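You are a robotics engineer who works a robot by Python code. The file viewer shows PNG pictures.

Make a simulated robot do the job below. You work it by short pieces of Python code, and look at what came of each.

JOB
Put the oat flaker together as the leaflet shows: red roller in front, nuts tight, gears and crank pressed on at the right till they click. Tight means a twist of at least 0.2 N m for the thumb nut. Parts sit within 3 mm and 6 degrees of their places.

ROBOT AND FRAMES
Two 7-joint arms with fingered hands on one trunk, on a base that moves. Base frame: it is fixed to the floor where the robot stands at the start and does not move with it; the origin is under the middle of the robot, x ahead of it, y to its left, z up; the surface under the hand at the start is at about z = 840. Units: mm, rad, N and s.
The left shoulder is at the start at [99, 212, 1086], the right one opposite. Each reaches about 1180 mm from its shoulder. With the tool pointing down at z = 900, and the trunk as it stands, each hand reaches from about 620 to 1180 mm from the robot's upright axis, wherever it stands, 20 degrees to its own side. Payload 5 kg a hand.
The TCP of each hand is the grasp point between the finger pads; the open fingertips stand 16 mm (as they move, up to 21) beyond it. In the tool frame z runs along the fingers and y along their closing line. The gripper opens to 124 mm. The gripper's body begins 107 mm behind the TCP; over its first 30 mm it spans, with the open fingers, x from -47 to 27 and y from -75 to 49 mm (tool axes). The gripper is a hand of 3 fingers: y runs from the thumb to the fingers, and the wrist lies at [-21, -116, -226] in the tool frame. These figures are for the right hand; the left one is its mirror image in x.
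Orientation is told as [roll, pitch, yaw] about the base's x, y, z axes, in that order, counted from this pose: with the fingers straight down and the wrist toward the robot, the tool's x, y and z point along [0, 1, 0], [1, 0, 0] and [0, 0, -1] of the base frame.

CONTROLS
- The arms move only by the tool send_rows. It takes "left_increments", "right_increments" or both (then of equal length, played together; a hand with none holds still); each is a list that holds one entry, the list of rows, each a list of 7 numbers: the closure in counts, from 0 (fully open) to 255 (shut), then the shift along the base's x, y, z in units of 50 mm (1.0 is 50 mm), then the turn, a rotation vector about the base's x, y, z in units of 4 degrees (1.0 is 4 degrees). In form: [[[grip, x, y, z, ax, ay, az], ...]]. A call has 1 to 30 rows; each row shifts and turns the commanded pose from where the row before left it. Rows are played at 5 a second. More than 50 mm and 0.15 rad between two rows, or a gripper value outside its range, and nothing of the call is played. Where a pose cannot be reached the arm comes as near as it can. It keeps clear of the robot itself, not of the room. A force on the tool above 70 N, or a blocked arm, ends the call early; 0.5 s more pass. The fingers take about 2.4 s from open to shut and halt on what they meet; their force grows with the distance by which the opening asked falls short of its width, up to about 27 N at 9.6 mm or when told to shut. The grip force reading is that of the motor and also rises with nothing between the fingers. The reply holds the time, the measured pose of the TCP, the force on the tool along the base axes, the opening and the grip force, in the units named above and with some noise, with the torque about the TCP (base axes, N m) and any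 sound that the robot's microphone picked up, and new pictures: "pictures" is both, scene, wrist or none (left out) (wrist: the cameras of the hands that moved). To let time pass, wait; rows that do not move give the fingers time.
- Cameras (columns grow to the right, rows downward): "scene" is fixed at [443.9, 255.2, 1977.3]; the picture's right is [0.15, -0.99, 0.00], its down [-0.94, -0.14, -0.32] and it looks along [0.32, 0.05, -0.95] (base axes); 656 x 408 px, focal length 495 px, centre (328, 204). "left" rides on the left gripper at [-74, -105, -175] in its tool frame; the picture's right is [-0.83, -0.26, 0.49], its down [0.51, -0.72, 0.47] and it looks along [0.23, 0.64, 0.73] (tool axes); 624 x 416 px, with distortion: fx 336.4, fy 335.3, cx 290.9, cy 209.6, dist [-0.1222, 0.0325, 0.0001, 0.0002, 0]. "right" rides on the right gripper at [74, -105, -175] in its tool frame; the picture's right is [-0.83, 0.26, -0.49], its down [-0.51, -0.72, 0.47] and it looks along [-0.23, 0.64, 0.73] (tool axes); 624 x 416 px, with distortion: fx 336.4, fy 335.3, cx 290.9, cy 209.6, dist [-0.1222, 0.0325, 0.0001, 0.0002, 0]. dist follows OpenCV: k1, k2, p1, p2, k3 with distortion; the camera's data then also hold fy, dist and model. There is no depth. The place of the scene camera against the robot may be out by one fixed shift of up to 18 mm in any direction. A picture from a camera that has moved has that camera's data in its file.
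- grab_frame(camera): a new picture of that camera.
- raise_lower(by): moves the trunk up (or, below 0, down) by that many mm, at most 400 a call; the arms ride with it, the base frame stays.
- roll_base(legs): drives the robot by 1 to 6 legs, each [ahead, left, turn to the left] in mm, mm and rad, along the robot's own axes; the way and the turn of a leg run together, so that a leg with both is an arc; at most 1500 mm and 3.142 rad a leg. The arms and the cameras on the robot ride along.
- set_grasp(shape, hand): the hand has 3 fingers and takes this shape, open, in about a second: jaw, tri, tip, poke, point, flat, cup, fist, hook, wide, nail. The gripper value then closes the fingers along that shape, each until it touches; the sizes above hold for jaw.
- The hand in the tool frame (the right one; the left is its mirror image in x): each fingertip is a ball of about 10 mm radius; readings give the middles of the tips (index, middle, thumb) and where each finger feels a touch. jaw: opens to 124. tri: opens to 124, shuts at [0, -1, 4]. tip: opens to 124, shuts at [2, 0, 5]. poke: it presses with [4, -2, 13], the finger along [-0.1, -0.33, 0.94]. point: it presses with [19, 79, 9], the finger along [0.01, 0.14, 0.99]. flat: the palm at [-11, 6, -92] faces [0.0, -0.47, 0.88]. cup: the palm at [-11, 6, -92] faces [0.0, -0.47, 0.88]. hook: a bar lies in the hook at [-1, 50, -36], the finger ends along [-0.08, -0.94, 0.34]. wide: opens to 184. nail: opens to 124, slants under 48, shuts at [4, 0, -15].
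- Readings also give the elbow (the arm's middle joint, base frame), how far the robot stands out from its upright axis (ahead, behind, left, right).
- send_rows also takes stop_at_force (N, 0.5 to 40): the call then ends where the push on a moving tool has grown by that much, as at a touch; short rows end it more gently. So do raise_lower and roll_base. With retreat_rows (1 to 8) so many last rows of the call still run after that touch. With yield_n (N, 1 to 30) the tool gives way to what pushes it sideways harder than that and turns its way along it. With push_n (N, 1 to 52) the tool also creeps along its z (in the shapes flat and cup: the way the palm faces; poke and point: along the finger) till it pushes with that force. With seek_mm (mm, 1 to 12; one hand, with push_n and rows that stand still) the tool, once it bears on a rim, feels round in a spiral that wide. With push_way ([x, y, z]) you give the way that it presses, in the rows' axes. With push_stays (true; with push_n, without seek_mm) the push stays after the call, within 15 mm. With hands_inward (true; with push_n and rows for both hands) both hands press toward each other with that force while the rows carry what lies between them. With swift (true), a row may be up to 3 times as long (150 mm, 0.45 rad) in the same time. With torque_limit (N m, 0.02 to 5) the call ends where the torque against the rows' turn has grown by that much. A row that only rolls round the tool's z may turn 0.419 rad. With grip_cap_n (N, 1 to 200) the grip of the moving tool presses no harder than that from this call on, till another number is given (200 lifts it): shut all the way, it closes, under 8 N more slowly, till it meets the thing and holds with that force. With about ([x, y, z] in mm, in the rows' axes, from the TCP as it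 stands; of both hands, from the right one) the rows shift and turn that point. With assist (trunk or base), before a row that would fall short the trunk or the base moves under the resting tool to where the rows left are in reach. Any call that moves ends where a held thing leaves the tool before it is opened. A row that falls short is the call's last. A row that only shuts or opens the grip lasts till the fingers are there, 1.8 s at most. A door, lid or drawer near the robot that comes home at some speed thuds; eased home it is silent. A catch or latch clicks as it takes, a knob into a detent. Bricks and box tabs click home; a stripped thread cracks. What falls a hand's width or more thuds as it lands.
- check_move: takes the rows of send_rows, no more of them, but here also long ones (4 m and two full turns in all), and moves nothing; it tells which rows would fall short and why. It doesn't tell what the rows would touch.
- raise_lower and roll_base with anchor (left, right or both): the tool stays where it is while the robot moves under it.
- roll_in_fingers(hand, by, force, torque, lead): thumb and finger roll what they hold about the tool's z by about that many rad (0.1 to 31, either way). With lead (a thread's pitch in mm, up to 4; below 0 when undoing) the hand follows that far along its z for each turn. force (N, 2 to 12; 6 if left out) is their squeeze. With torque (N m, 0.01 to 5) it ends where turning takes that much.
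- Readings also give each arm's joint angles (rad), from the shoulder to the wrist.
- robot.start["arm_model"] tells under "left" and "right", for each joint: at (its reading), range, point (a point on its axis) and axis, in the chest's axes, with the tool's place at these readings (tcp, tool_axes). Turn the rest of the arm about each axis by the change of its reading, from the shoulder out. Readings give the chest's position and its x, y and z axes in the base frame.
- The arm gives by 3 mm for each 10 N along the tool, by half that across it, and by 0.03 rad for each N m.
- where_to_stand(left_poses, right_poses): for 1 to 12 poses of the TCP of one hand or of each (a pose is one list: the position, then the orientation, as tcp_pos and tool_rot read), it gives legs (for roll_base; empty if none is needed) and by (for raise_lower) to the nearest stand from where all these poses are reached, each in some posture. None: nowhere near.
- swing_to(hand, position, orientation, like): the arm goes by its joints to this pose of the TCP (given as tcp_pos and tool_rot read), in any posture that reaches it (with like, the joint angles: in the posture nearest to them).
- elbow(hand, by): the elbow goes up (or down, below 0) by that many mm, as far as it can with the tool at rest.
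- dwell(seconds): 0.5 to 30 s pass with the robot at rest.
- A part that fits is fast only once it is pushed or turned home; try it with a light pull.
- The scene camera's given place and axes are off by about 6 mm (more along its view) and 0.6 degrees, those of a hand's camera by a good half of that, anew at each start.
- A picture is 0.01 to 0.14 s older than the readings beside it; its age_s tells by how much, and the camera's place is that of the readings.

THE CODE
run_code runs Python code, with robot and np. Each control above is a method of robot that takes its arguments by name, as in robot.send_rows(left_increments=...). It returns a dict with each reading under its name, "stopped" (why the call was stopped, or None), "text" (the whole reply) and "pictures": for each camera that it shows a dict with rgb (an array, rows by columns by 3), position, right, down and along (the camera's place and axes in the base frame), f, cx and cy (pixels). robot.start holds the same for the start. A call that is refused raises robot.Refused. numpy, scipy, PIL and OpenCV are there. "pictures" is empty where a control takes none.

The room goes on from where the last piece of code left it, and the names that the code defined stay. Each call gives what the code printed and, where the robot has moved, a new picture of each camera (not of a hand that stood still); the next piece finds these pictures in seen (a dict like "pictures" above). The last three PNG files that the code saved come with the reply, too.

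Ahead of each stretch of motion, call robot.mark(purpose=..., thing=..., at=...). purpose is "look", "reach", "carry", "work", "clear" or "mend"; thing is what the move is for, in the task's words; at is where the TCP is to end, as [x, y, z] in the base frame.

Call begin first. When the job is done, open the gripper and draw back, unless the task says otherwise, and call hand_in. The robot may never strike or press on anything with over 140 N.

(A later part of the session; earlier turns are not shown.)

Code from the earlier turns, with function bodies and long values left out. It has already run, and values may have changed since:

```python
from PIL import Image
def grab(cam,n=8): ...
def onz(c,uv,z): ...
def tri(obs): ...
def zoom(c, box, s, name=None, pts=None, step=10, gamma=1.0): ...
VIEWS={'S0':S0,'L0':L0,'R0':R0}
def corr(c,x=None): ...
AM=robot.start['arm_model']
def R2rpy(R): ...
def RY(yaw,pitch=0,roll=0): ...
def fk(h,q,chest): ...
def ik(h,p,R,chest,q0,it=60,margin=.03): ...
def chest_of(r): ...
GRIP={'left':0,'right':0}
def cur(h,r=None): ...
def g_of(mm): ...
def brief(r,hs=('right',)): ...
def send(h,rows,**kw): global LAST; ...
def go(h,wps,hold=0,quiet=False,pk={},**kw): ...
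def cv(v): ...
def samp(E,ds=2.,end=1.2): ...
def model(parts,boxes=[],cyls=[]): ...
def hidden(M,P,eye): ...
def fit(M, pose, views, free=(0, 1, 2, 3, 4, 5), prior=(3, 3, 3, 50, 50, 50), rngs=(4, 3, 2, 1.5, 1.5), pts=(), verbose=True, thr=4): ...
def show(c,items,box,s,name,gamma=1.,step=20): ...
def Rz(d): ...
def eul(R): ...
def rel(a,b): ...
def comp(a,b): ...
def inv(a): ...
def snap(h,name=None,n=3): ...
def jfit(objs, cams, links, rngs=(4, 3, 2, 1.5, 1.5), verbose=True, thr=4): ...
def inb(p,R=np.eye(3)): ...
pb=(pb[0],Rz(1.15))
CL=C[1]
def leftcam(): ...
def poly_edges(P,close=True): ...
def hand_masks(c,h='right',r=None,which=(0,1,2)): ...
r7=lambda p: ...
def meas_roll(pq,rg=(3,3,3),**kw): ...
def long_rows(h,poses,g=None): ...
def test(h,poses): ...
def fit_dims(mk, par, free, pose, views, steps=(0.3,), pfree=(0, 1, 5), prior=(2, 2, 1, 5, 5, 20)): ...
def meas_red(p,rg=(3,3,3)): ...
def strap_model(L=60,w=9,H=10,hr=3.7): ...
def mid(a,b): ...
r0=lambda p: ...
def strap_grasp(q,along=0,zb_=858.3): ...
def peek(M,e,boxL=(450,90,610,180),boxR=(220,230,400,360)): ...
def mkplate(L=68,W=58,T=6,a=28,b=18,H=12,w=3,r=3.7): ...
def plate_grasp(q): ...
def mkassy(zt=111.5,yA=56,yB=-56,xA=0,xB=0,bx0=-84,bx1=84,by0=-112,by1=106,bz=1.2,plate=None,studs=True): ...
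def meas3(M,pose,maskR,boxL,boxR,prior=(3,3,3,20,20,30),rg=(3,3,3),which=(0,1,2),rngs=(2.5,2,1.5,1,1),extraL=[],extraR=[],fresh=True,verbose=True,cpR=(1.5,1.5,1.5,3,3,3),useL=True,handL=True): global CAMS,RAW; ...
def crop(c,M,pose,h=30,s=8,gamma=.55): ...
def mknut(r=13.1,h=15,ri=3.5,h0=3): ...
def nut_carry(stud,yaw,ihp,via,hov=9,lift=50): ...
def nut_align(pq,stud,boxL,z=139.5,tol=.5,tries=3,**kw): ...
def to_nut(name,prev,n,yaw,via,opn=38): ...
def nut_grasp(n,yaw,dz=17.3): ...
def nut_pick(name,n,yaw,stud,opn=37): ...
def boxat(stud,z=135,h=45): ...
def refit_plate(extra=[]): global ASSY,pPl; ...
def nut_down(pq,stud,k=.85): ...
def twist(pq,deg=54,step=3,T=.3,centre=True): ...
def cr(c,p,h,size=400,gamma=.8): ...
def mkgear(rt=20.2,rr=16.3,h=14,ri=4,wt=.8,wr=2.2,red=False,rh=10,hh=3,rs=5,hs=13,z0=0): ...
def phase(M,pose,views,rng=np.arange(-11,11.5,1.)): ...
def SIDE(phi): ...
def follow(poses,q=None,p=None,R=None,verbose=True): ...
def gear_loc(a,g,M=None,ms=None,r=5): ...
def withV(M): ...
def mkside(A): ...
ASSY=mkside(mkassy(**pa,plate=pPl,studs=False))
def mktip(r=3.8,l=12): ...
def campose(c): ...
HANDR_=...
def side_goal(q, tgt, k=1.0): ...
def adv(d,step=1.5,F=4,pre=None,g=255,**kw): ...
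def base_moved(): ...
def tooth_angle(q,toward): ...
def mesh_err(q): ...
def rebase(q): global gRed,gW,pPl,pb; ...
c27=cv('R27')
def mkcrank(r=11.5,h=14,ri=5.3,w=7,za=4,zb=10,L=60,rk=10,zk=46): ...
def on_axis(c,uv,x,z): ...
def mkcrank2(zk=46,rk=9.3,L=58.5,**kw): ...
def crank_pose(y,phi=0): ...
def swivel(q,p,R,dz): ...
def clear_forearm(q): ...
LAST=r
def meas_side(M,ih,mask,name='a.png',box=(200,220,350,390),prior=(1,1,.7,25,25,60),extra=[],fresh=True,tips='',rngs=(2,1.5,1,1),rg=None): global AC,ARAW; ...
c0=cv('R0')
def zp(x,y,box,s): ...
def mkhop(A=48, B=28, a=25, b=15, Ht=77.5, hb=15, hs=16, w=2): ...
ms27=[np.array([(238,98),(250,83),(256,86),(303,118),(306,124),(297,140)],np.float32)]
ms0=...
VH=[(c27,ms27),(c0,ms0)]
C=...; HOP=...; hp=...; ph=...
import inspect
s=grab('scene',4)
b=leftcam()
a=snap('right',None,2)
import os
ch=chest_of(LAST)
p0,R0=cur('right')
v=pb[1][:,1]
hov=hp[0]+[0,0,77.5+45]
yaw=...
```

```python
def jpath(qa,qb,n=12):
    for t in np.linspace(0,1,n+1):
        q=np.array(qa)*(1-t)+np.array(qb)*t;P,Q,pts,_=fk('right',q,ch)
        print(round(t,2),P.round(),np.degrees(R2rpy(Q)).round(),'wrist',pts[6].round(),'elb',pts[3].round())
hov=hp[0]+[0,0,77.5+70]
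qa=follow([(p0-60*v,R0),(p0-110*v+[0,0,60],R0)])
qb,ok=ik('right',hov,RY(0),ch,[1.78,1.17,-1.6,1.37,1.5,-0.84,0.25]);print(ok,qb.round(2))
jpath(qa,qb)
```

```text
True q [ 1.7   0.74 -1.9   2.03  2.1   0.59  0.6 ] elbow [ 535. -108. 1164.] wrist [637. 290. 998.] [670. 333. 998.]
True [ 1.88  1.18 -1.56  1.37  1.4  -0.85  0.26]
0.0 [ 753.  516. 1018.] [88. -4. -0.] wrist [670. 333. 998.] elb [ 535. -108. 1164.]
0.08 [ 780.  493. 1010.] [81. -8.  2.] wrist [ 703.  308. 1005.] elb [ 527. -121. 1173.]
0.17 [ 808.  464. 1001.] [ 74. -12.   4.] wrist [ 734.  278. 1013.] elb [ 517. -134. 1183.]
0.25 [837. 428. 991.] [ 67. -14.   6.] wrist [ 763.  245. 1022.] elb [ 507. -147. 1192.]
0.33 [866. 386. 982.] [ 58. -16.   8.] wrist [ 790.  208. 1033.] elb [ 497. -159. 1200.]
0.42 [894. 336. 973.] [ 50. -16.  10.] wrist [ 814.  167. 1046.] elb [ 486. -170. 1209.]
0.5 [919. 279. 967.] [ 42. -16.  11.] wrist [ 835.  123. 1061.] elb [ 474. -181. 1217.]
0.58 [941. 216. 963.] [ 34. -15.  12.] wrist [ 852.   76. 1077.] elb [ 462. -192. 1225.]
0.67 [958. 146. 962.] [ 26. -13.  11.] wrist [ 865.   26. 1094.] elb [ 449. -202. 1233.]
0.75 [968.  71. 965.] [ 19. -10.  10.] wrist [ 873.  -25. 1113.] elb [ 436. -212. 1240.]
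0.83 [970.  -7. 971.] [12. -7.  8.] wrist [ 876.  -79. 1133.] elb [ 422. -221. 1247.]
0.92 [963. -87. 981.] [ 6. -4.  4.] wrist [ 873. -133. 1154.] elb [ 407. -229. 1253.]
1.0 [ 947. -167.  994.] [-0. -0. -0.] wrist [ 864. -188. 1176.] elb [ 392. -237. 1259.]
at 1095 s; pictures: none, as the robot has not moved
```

```python
print(GRIP,g_of(32),g_of(80))
robot.mark(purpose='clear',thing='crank',at=(p0-110*v+[0,0,60]).tolist())
g0=GRIP['right']
r=go('right',[(p0-30*v,R0,g0),(p0-66*v,R0,g0),(p0-110*v+[0,0,60],R0,g_of(80))],pk=dict(v=26,blend=10,ramp=2))
VIEWS['R32']=snap('right',None,2);b=leftcam()
Image.fromarray(VIEWS['R32']['rgb']).resize((1248,832),Image.LANCZOS).save('a.png')
```

```text
{'left': 255.0, 'right': 187.13709677419357} 189.19354838709677 90.48387096774194
t 1097.3 stopped: None
  right p [753.9, 517.0, 1018.2] rpy [87.55 -4.01 -0.23] F [0.5, -0.4, 0.7] T [0.01, 0.0, -0.01] open 66.2 ff 0.1
   tips [[12.9, 44.3, 5.6], [-13.2, 43.6, 4.7], [0.5, -46.3, 3.8]] elbow [536.5, -108.0, 1163.1] q [1.696, 0.738, -1.89, 2.033, 2.119, 0.588, 0.586]
   > right joints allow a turn about the tool's z of: [3.142, -5.061]
at 1098 s; pictures: scene, right, a.png
```

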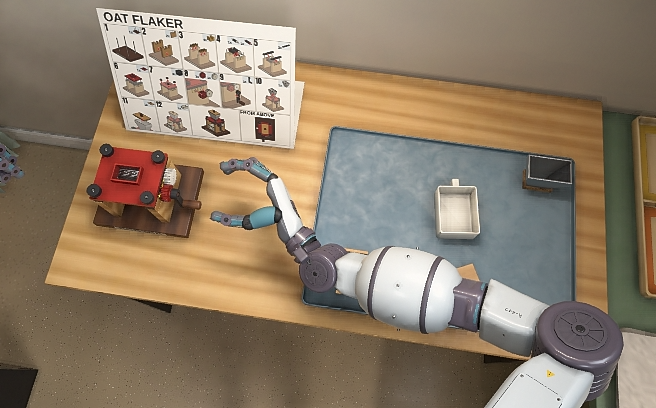

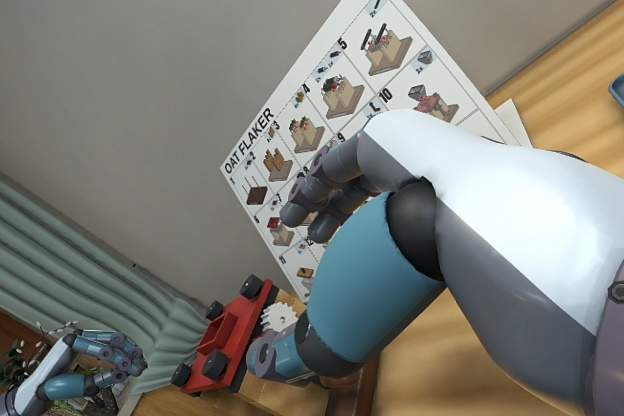

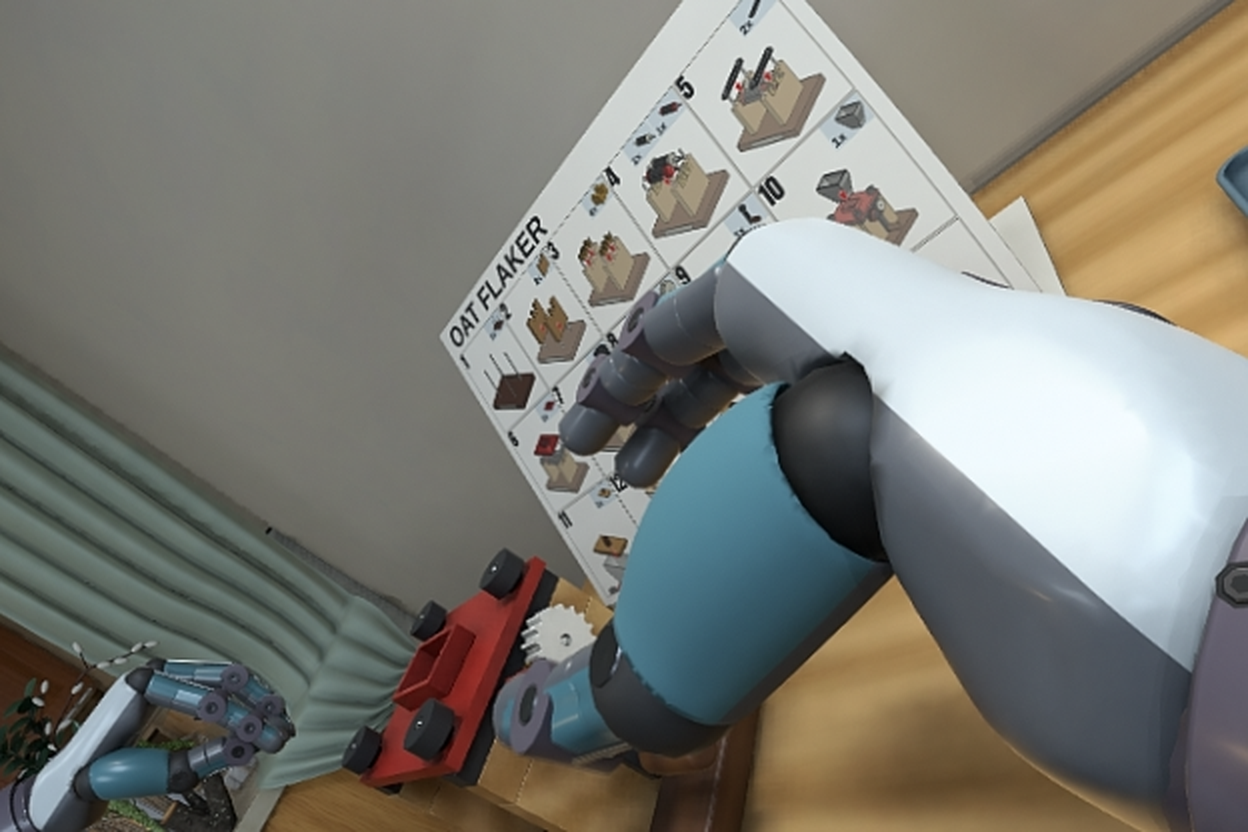

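```python
hov=hp[0]+[0,0,77.5+55]
qb,ok=ik('right',hov,RY(0),ch,[1.78,1.17,-1.6,1.37,1.5,-0.84,0.25])
robot.mark(purpose='reach',thing='hopper',at=(hp[0]+[0,0,73]).tolist())
r=robot.swing_to(hand='right',position=hov.tolist(),orientation=list(R2rpy(RY(0))),like=qb.tolist());LAST=r;brief(r)
c=corr(snap('right','R33',3))
show(c,[(HOP,hp)],(100,130,420,400),3,'a.png',.8)
zoom(c,(0,0,624,416),2,'b.png',step=50);
```

```text
t 1101.7 stopped: None
  right p [945.8, -168.3, 978.1] rpy [0.06 0.23 0.06] F [-0.2, 0.9, -0.2] T [-0.01, 0.0, 0.01] open 78.1 ff 0.0
   tips [[13.1, 48.7, 5.0], [-12.8, 50.0, 5.0], [-0.1, -50.1, 4.2]] elbow [396.0, -238.7, 1246.2] q [1.817, 1.171, -1.492, 1.365, 1.381, -0.855, 0.244]
at 1103 s; pictures: scene, right, a.png, b.png
```

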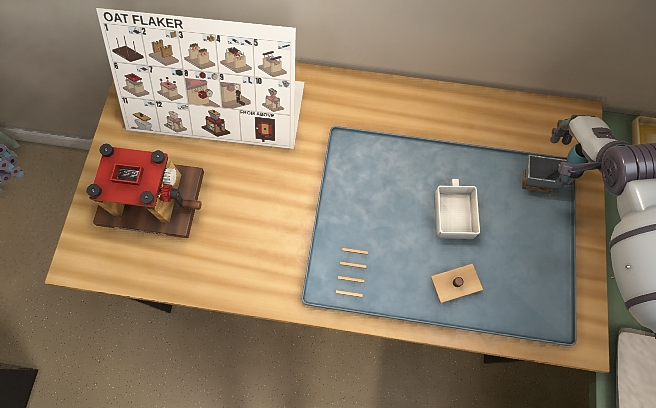

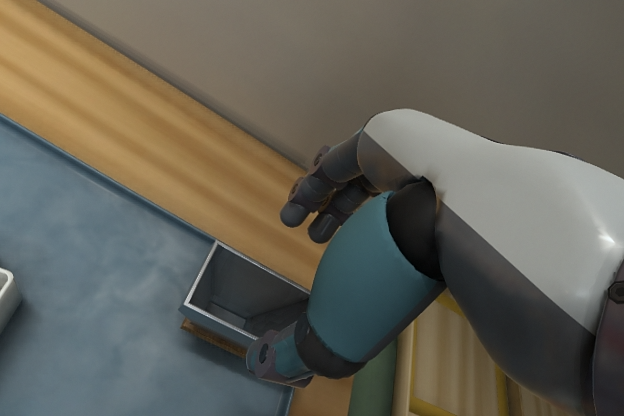

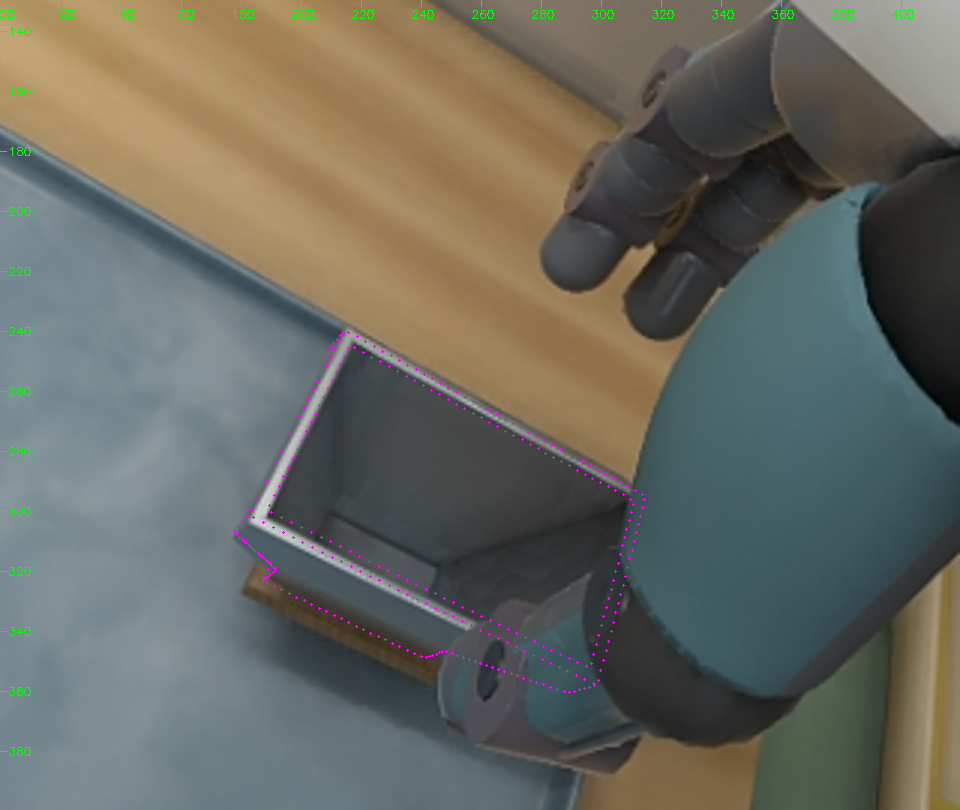

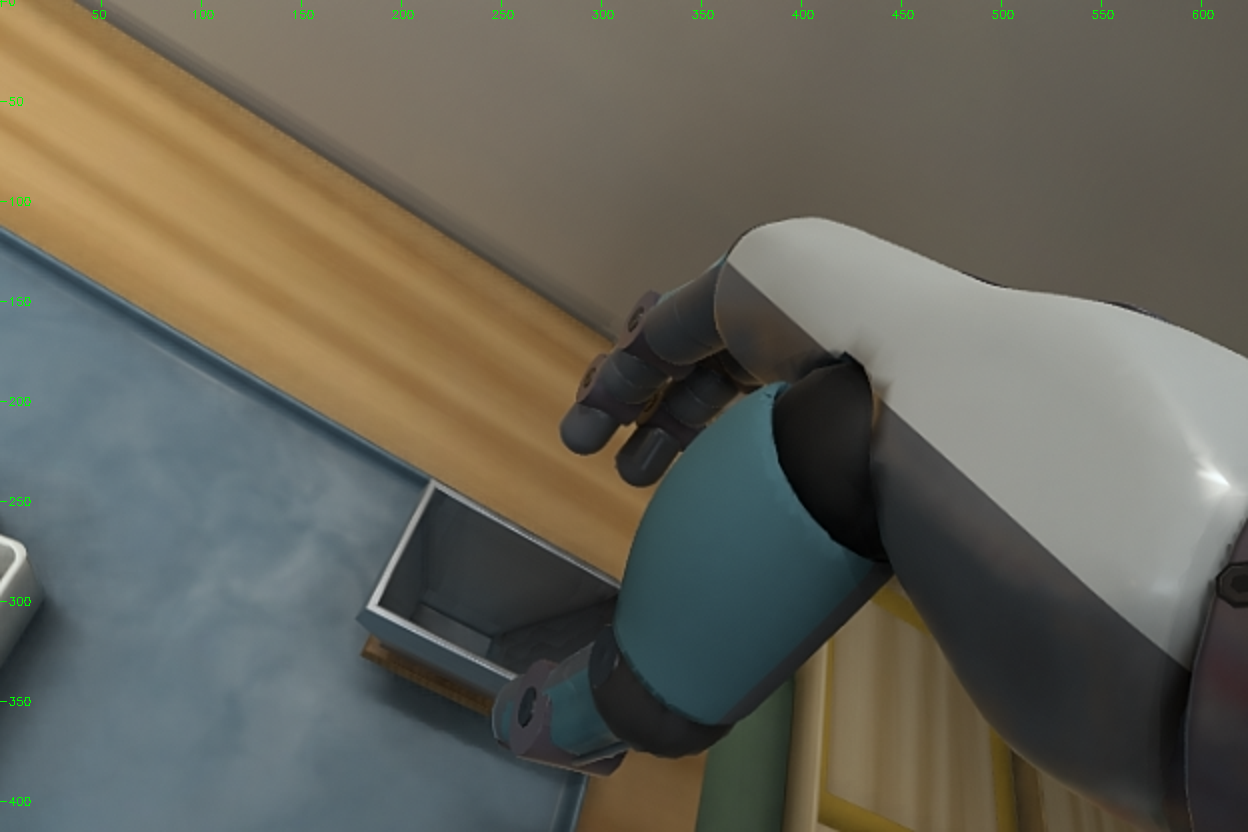

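```python
q=fit(HOP,hp,[(c,hand_masks(c)+HANDR_)],free=(0,1,5),rngs=(2.5,2,1.5,1));print(q[0],eul(q[1]))
show(c,[(HOP,q)],(160,220,340,380),5,'a.png',.7)
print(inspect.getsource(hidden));print([ (k,type(v)) for k,v in HOP.items()]);print(HOP['boxes'])
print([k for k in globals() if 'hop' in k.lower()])
```

```text
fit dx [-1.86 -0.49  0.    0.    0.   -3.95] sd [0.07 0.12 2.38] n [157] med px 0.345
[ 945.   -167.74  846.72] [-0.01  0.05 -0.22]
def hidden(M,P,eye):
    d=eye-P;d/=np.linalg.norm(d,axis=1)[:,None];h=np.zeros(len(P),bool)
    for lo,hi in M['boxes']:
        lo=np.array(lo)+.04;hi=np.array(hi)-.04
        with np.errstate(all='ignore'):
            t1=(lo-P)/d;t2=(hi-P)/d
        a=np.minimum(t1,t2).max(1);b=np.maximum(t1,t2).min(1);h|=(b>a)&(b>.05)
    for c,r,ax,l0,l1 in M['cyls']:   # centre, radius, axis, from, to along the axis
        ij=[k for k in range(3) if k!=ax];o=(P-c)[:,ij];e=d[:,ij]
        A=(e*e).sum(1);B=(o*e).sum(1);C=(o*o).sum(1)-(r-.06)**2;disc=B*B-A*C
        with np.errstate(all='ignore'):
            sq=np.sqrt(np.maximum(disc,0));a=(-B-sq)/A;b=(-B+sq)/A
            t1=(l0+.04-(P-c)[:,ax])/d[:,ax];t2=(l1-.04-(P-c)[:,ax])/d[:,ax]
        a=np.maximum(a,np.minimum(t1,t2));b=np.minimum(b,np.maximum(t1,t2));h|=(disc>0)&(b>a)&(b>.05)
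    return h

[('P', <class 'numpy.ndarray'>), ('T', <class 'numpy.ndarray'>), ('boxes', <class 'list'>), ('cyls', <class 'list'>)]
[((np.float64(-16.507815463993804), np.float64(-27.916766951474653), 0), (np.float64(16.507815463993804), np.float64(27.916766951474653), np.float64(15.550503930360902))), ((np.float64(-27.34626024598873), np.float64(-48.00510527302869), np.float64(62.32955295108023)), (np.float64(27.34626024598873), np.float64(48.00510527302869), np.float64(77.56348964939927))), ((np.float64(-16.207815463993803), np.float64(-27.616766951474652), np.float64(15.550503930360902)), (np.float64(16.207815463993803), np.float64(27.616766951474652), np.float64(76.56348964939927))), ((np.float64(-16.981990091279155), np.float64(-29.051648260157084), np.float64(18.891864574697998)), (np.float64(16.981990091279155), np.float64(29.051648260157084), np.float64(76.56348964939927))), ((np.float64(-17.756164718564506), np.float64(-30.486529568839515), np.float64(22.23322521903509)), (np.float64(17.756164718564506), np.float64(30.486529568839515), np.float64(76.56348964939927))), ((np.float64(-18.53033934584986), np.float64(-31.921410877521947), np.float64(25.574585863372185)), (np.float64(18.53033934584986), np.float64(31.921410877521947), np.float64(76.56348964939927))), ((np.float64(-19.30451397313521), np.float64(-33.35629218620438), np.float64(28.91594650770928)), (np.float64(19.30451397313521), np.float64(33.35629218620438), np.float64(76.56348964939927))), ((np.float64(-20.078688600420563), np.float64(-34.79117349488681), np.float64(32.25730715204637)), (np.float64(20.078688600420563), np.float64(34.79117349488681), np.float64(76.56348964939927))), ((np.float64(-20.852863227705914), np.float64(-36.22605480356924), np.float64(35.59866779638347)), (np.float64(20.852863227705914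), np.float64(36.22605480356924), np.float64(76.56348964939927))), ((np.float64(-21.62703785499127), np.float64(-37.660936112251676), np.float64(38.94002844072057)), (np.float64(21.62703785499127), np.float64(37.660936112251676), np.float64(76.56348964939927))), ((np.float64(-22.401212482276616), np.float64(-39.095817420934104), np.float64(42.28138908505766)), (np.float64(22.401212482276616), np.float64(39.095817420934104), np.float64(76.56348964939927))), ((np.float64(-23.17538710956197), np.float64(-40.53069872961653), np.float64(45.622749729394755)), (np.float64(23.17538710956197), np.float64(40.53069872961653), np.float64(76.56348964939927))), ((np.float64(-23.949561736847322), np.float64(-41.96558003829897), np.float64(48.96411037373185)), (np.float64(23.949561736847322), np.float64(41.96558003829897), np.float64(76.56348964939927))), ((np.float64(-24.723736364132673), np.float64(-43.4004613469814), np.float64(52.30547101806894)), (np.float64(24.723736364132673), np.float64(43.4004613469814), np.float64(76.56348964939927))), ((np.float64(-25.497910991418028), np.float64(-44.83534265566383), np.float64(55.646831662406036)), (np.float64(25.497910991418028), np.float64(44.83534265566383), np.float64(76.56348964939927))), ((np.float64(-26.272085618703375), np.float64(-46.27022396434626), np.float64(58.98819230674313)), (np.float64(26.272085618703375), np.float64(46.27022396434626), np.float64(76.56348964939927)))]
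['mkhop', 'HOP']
at 1103 s; pictures: a.png
```

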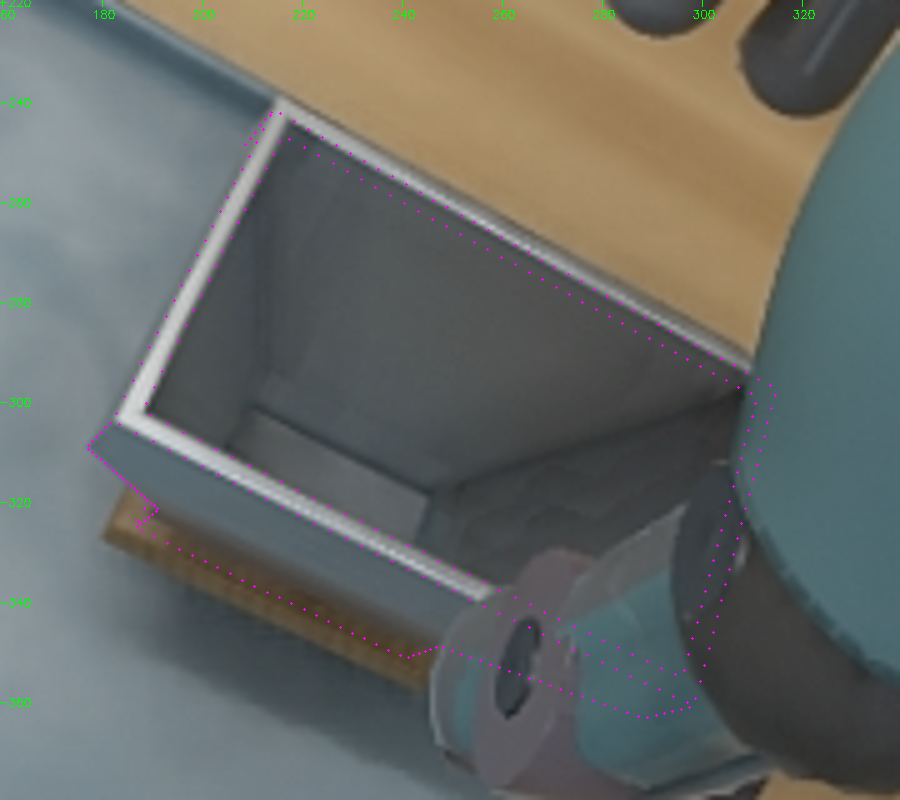

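```python
gp=np.array([947.3,-167.7,921.5])
r=go('right',[(gp,RY(0),g_of(72))],pk=dict(v=20,ramp=2),hold=1)
c=corr(snap('right','R34',3));show(c,[(HOP,q)],(140,190,400,400),3.5,'a.png',.7)
```

```text
t 1106.2 stopped: None
  right p [950.1, -165.8, 922.5] rpy [-0.23 -0.4   0.11] F [0.5, -0.3, 0.3] T [0.04, 0.02, 0.0] open 71.6 ff 0.0
   tips [[13.8, 46.0, 5.0], [-12.8, 45.8, 5.2], [-0.4, -46.3, 3.7]] elbow [398.1, -230.4, 1223.8] q [1.733, 1.15, -1.496, 1.34, 1.342, -0.763, 0.264]
   > right joints allow a turn about the tool's z of: [2.618, -1.396]
at 1107 s; pictures: scene, right, a.png
```

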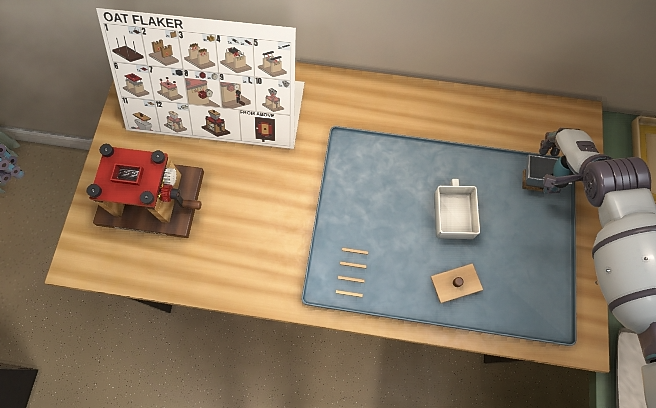

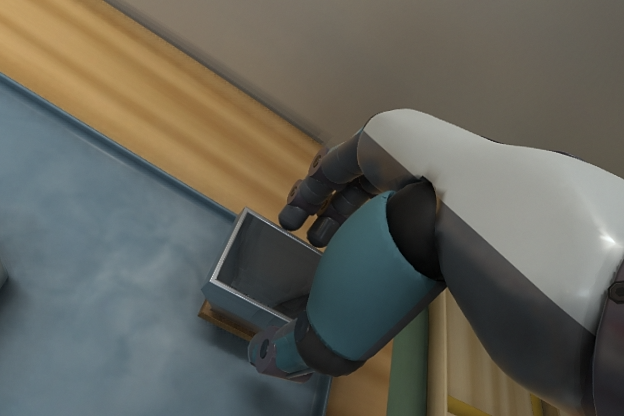

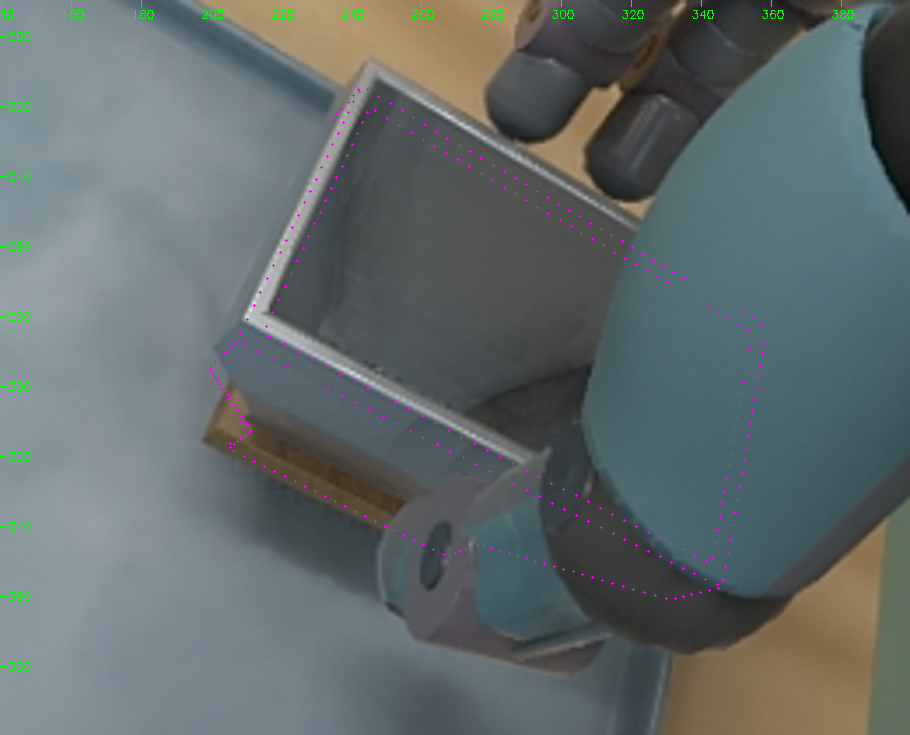

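```python
c3,c4=cv('R33'),cv('R34')
print(tri([(c3,(215.3,238.2)),(c4,(245.2,206.2))]),tri([(c3,(182.2,303)),(c4,(209,280.6))]))
for z in (922,924,926,928):
    print(z,onz(c4,np.array([245.2,206.2]),z).round(1),onz(c4,np.array([209,280.6]),z).round(1),onz(c3,np.array([215.3,238.2]),z).round(1),onz(c3,np.array([182.2,303]),z).round(1))
print(LAST['right_tcp_pos'])
zoom(c4,(190,195,290,325),7,'a.png',gamma=.7);zoom(c3,(165,225,265,345),7,'b.png',gamma=.7);
```

```text
(array([ 966.21, -117.16,  940.57]), [[-0.7, -0.6], [0.8, 0.8]]) (array([ 911.83, -116.71,  944.78]), [[-0.9, -1.1], [1.2, 1.4]])
922 [ 981.  -119.3  922. ] [ 922.5 -119.3  922. ] [ 976.9 -119.6  922. ] [ 919.2 -119.8  922. ]
924 [ 979.5 -119.   924. ] [ 921.6 -119.   924. ] [ 975.8 -119.4  924. ] [ 918.5 -119.6  924. ]
926 [ 977.9 -118.7  926. ] [ 920.7 -118.7  926. ] [ 974.6 -119.2  926. ] [ 917.8 -119.4  926. ]
928 [ 976.3 -118.4  928. ] [ 919.8 -118.4  928. ] [ 973.4 -119.   928. ] [ 917.2 -119.2  928. ]
[950.1, -165.8, 922.5]
at 1107 s; pictures: a.png, b.png
```

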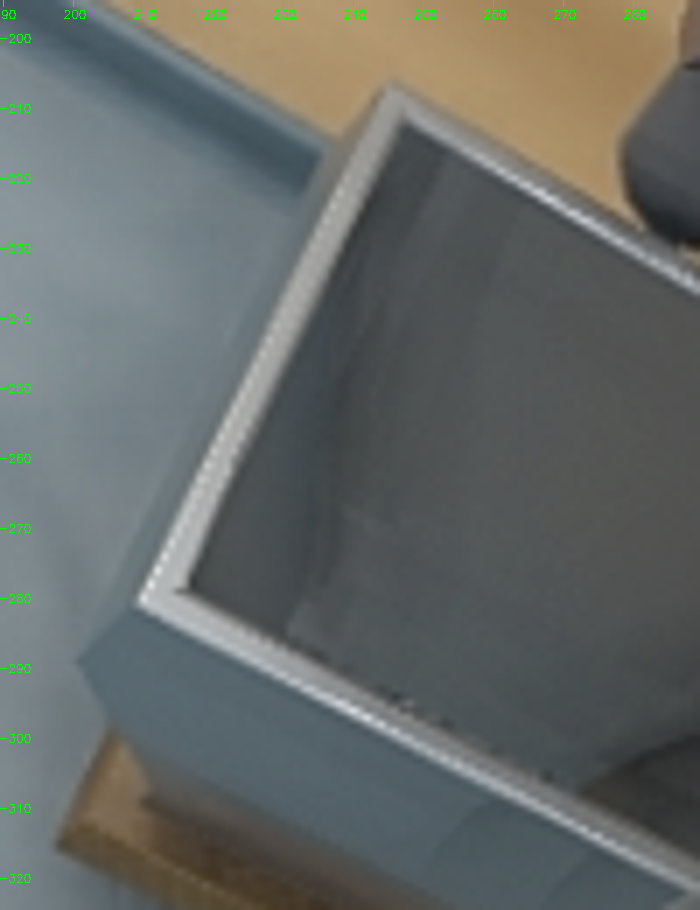

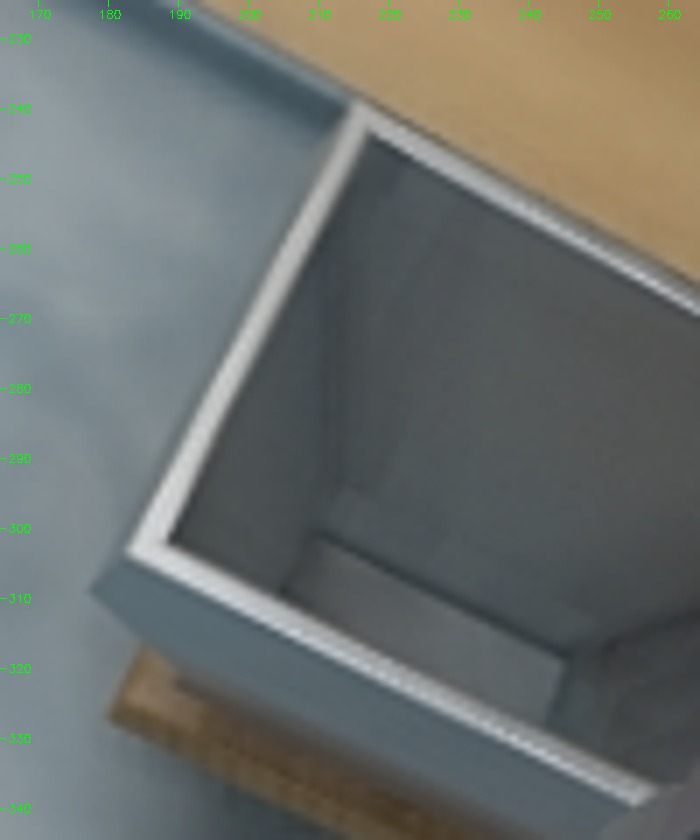

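```python
r=send('right',[[255,0,0,0,0,0,0]]*2,grip_cap_n=10);brief(r)
c=corr(snap('right','R35',2));zoom(c,(140,170,400,400),3.5,'a.png',gamma=.7);
print(onz(c,np.array([245.2,206.2]),924))
```

```text
t 1111.0 stopped: None
  right p [950.3, -165.7, 922.4] rpy [-0.23 -0.4   0.11] F [-0.3, 0.4, -0.1] T [0.01, 0.02, -0.01] open 51.5 ff 9.8
   tips [[11.6, 35.2, 5.2], [-11.7, 35.9, 5.2], [-0.2, -37.5, 4.0]] elbow [398.1, -230.4, 1223.8] q [1.733, 1.15, -1.496, 1.34, 1.342, -0.763, 0.262]
   > left_mean force: [0.0, 0.03, -0.17]
   > right_mean force: [0.2, -0.17, 0.02]
   > right_touch: [[11.8, 28.6, 5.0], [-11.9, 28.0, 4.9], [-0.5, -30.0, 4.5]]
   > right joints allow a turn about the tool's z of: [2.618, -1.396]
[ 979.58 -118.88  924.  ]
at 1112 s; pictures: scene, right, a.png
```

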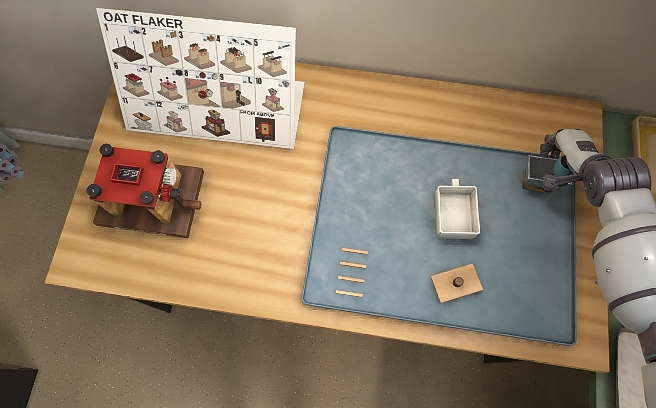

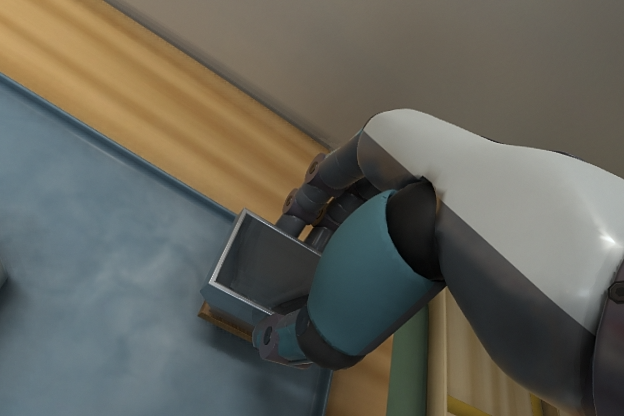

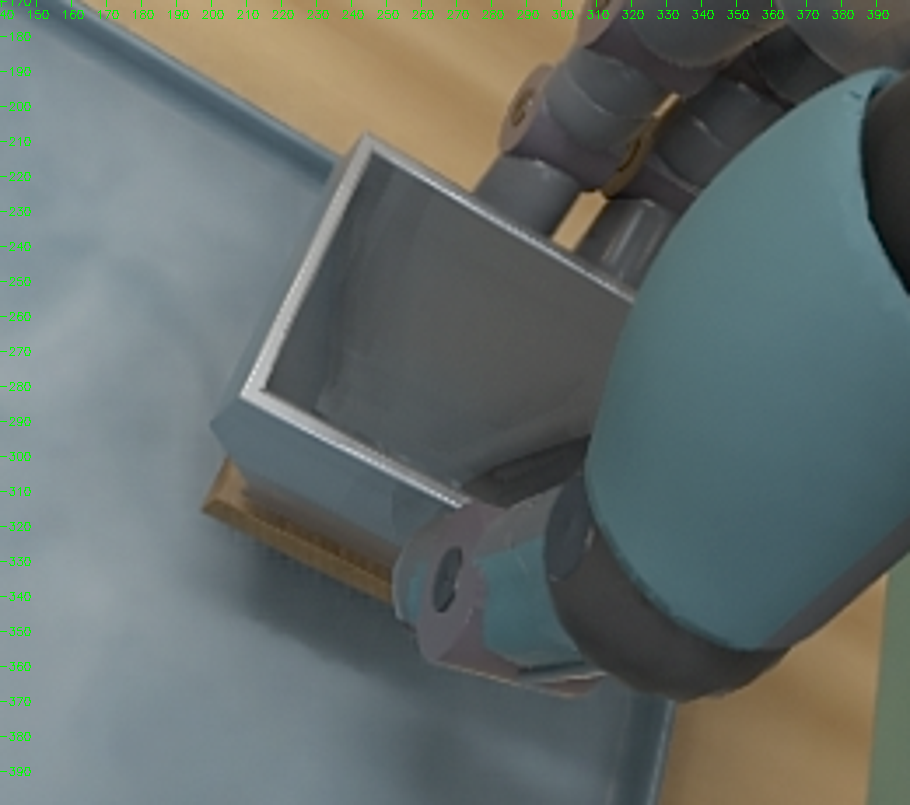

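```python
ph.update(B=29.0,w=2.6,b=15,a=25);HOP=mkhop(**ph)
hq=(np.array([950.0,-167.0,846.6]),RY(0)@RY(0).T)
hq=fit(HOP,hq,[(c,hand_masks(c)+HANDR_)],free=(0,1,5),rngs=(2.5,2,1.5,1));print(hq[0],eul(hq[1]))
IH=rel(cur('right'),hq);print(IH)
goal=inb([0.3,0.1,133.5+12],np.eye(3));tp,tR=comp(goal,inv(IH));p0,R0=cur('right');print(tp,np.degrees(R2rpy(tR)))
robot.mark(purpose='carry',thing='hopper',at=(tp-[0,0,25]).tolist())
r=go('right',[(p0+[0,0,32],None,255)],pk=dict(v=12,n=3),hold=0)
c=corr(snap('right','R36',1));show(c,[(HOP,comp(cur('right'),IH))],(140,170,400,400),3.5,'a.png',.7)
```

```text
fit dx [-0.45  0.44  0.    0.    0.    8.55] sd [0.09 0.05 2.66] n [117] med px 0.14
[ 949.55 -166.56  846.6 ] [0.   0.   0.49]
(array([-0.55, -1.28, 75.8 ]), array([[ 0.01,  1.  , -0.  ],
       [ 1.  , -0.01,  0.01],
       [ 0.01, -0.  , -1.  ]]))
[ 770.33  732.9  1086.37] [-0.23 -0.4   0.27]
t 1113.1 stopped: None
  right p [949.7, -165.5, 953.2] rpy [-0.29 -0.4   0.11] F [0.0, 0.3, -0.9] T [0.02, 0.01, 0.0] open 51.7 ff 10.0
   tips [[12.9, 35.1, 4.9], [-12.5, 35.7, 4.9], [-0.2, -37.5, 4.0]] elbow [391.1, -234.3, 1231.4] q [1.761, 1.162, -1.471, 1.361, 1.344, -0.815, 0.26]
   > right_touch: [[12.9, 28.2, 5.2], [-11.1, 27.3, 6.0], [-0.3, -29.5, 4.6]]
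   > right joints allow a turn about the tool's z of: [2.618, -1.396]
at 1113 s; pictures: scene, right, a.png
```

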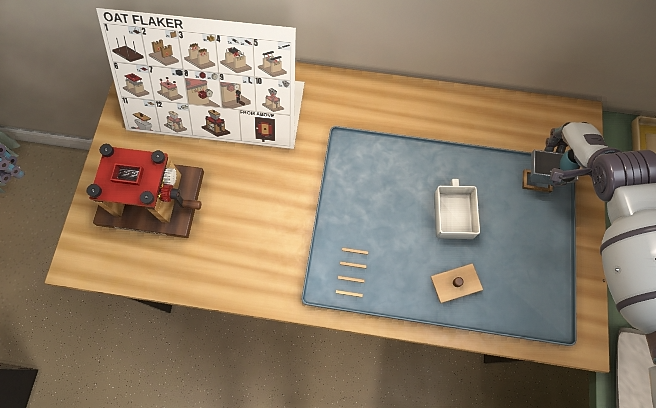

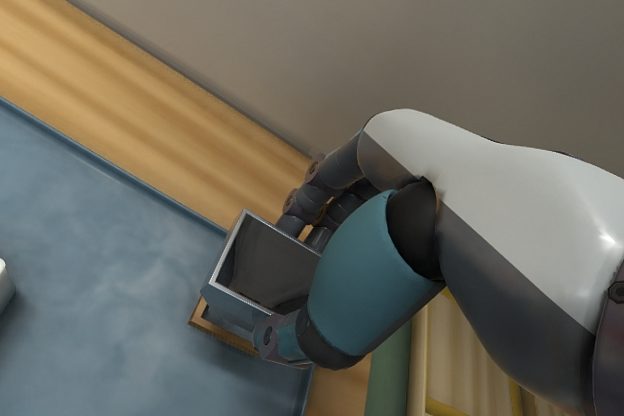

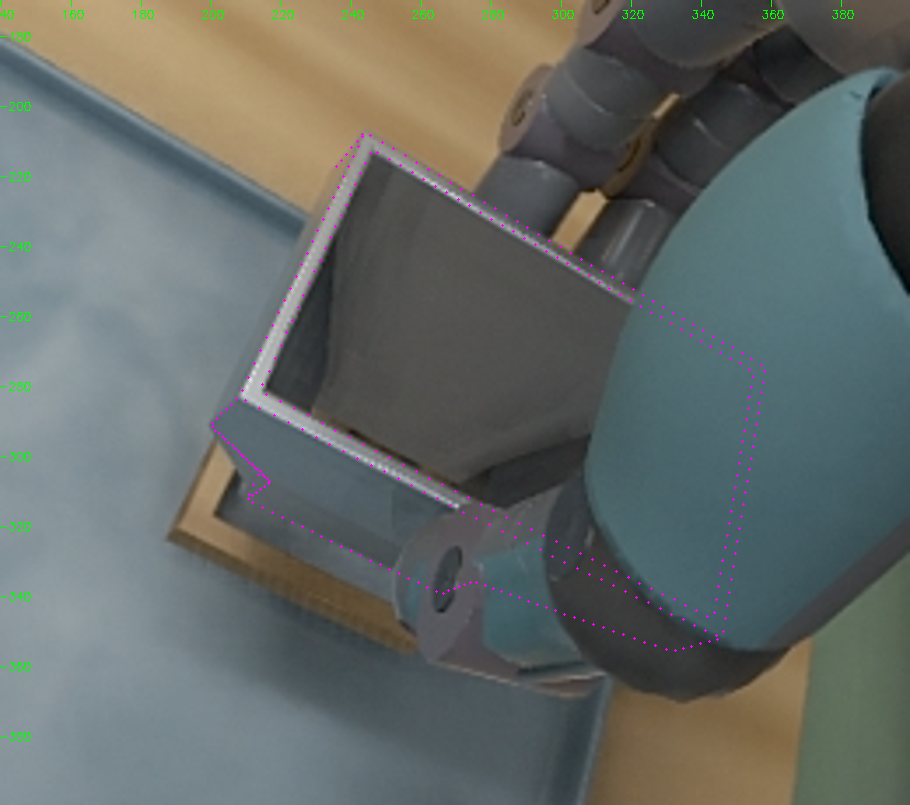

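```python
r=go('right',[(np.array([930,-130,1030.]),None,255),(np.array([810,300,1118.]),tR),(tp+[0,-18,30],tR),(tp,tR)],pk=dict(v=44,blend=16,ramp=3),hold=1)
a,b=corr(snap('right','R37',2)),leftcam();RAW=(a,b);hq=comp(cur('right'),IH)
show(b,[(HOP,hq),(ASSY,pb)],(400,20,600,220),5,'a.png',.7);show(a,[(HOP,hq),(ASSY,pb)],(120,170,400,416),3.5,'b.png',.7)
```

```text
t 1121.4 stopped: None
  right p [768.7, 732.4, 1087.7] rpy [ 0.11 -0.4   0.  ] F [0.3, -0.1, -0.8] T [0.02, 0.02, 0.02] open 51.8 ff 9.9
   tips [[12.9, 35.1, 4.9], [-12.5, 35.7, 4.9], [1.2, -38.0, 3.7]] elbow [650.4, 267.5, 1313.5] q [2.065, -0.091, -1.576, 1.569, 1.0, -1.607, 1.646]
   > right_touch: [[13.5, 28.0, 4.9], [-12.4, 27.3, 5.3], [1.5, -29.8, 4.3]]
   > right joints allow a turn about the tool's z of: [1.222, -3.142]
at 1122 s; pictures: scene, right, a.png, b.png
```

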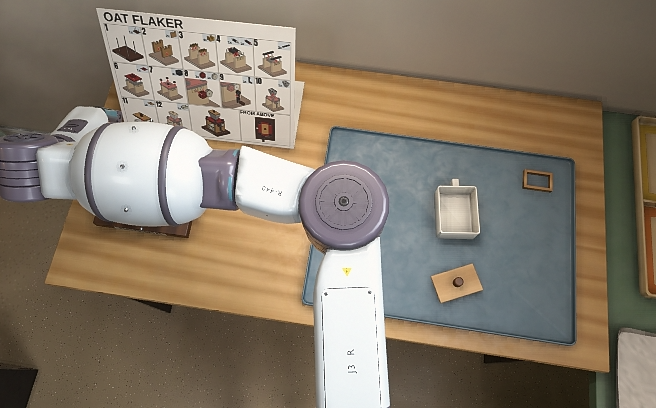

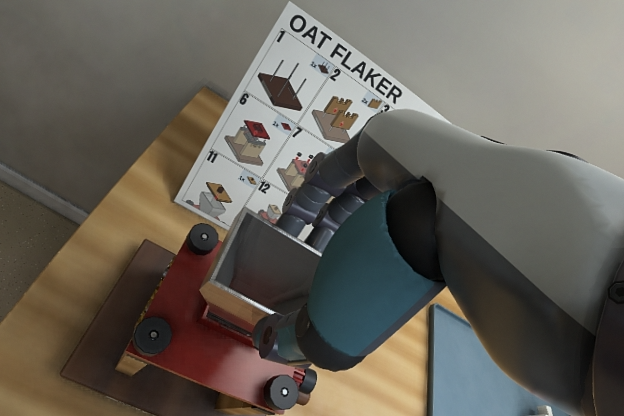

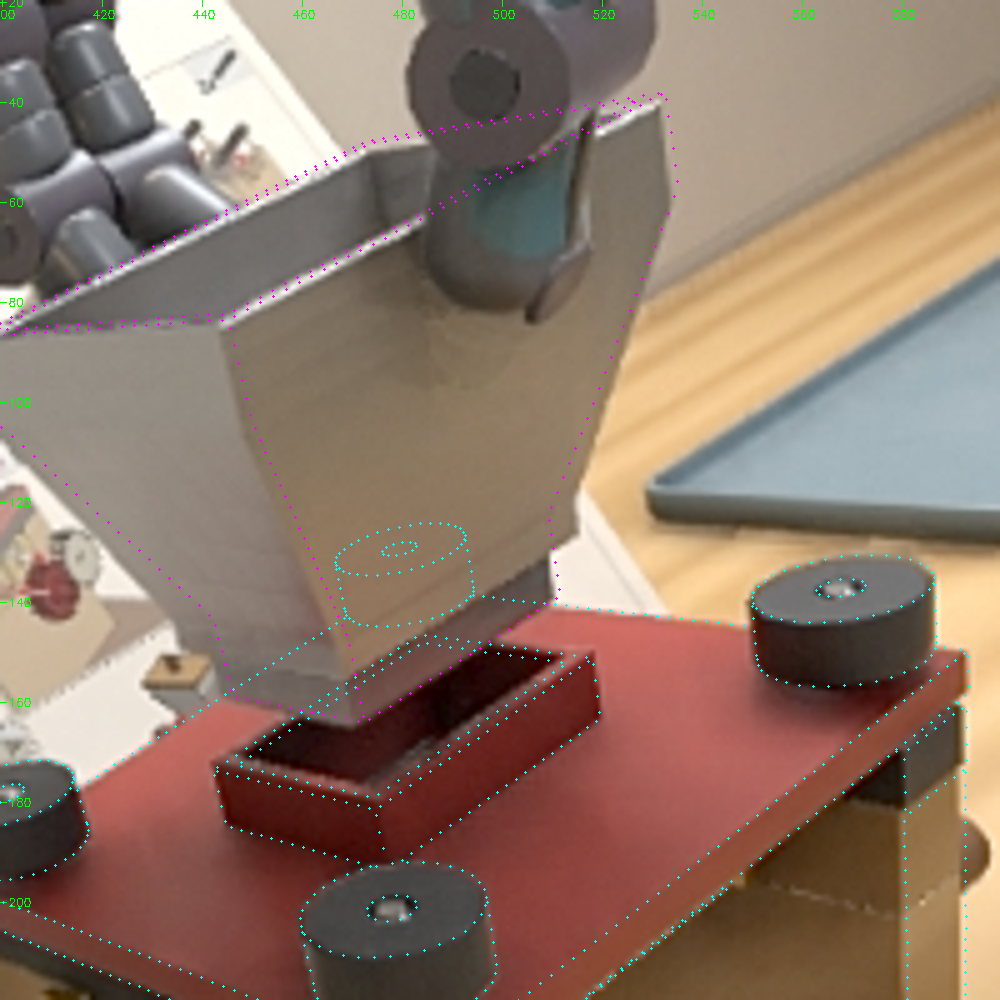

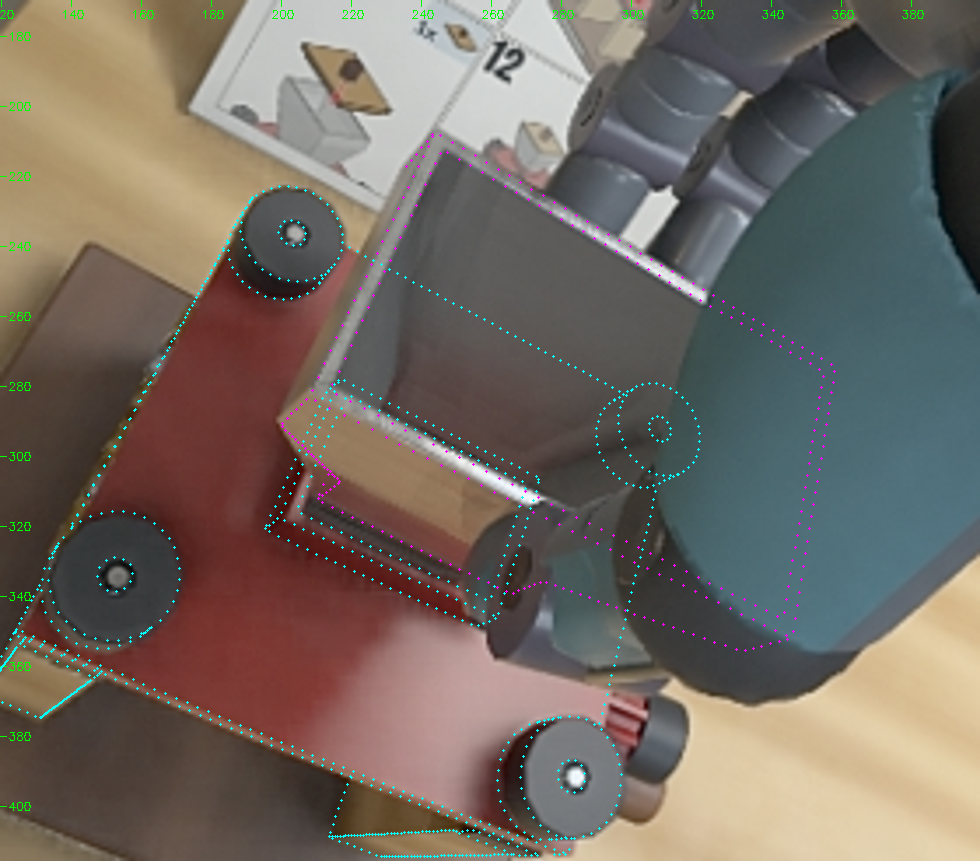

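```python
b=grab('left',4);d=dict(CL);d['rgb']=b['rgb'];b=d;RAW=(a,b)
zoom(b,(425,105,535,200),9,'a.png',gamma=.7,step=5);zoom(b,(380,25,545,200),5.5,'b.png',gamma=.7);
```

```text
at 1125 s; pictures: a.png, b.png
```

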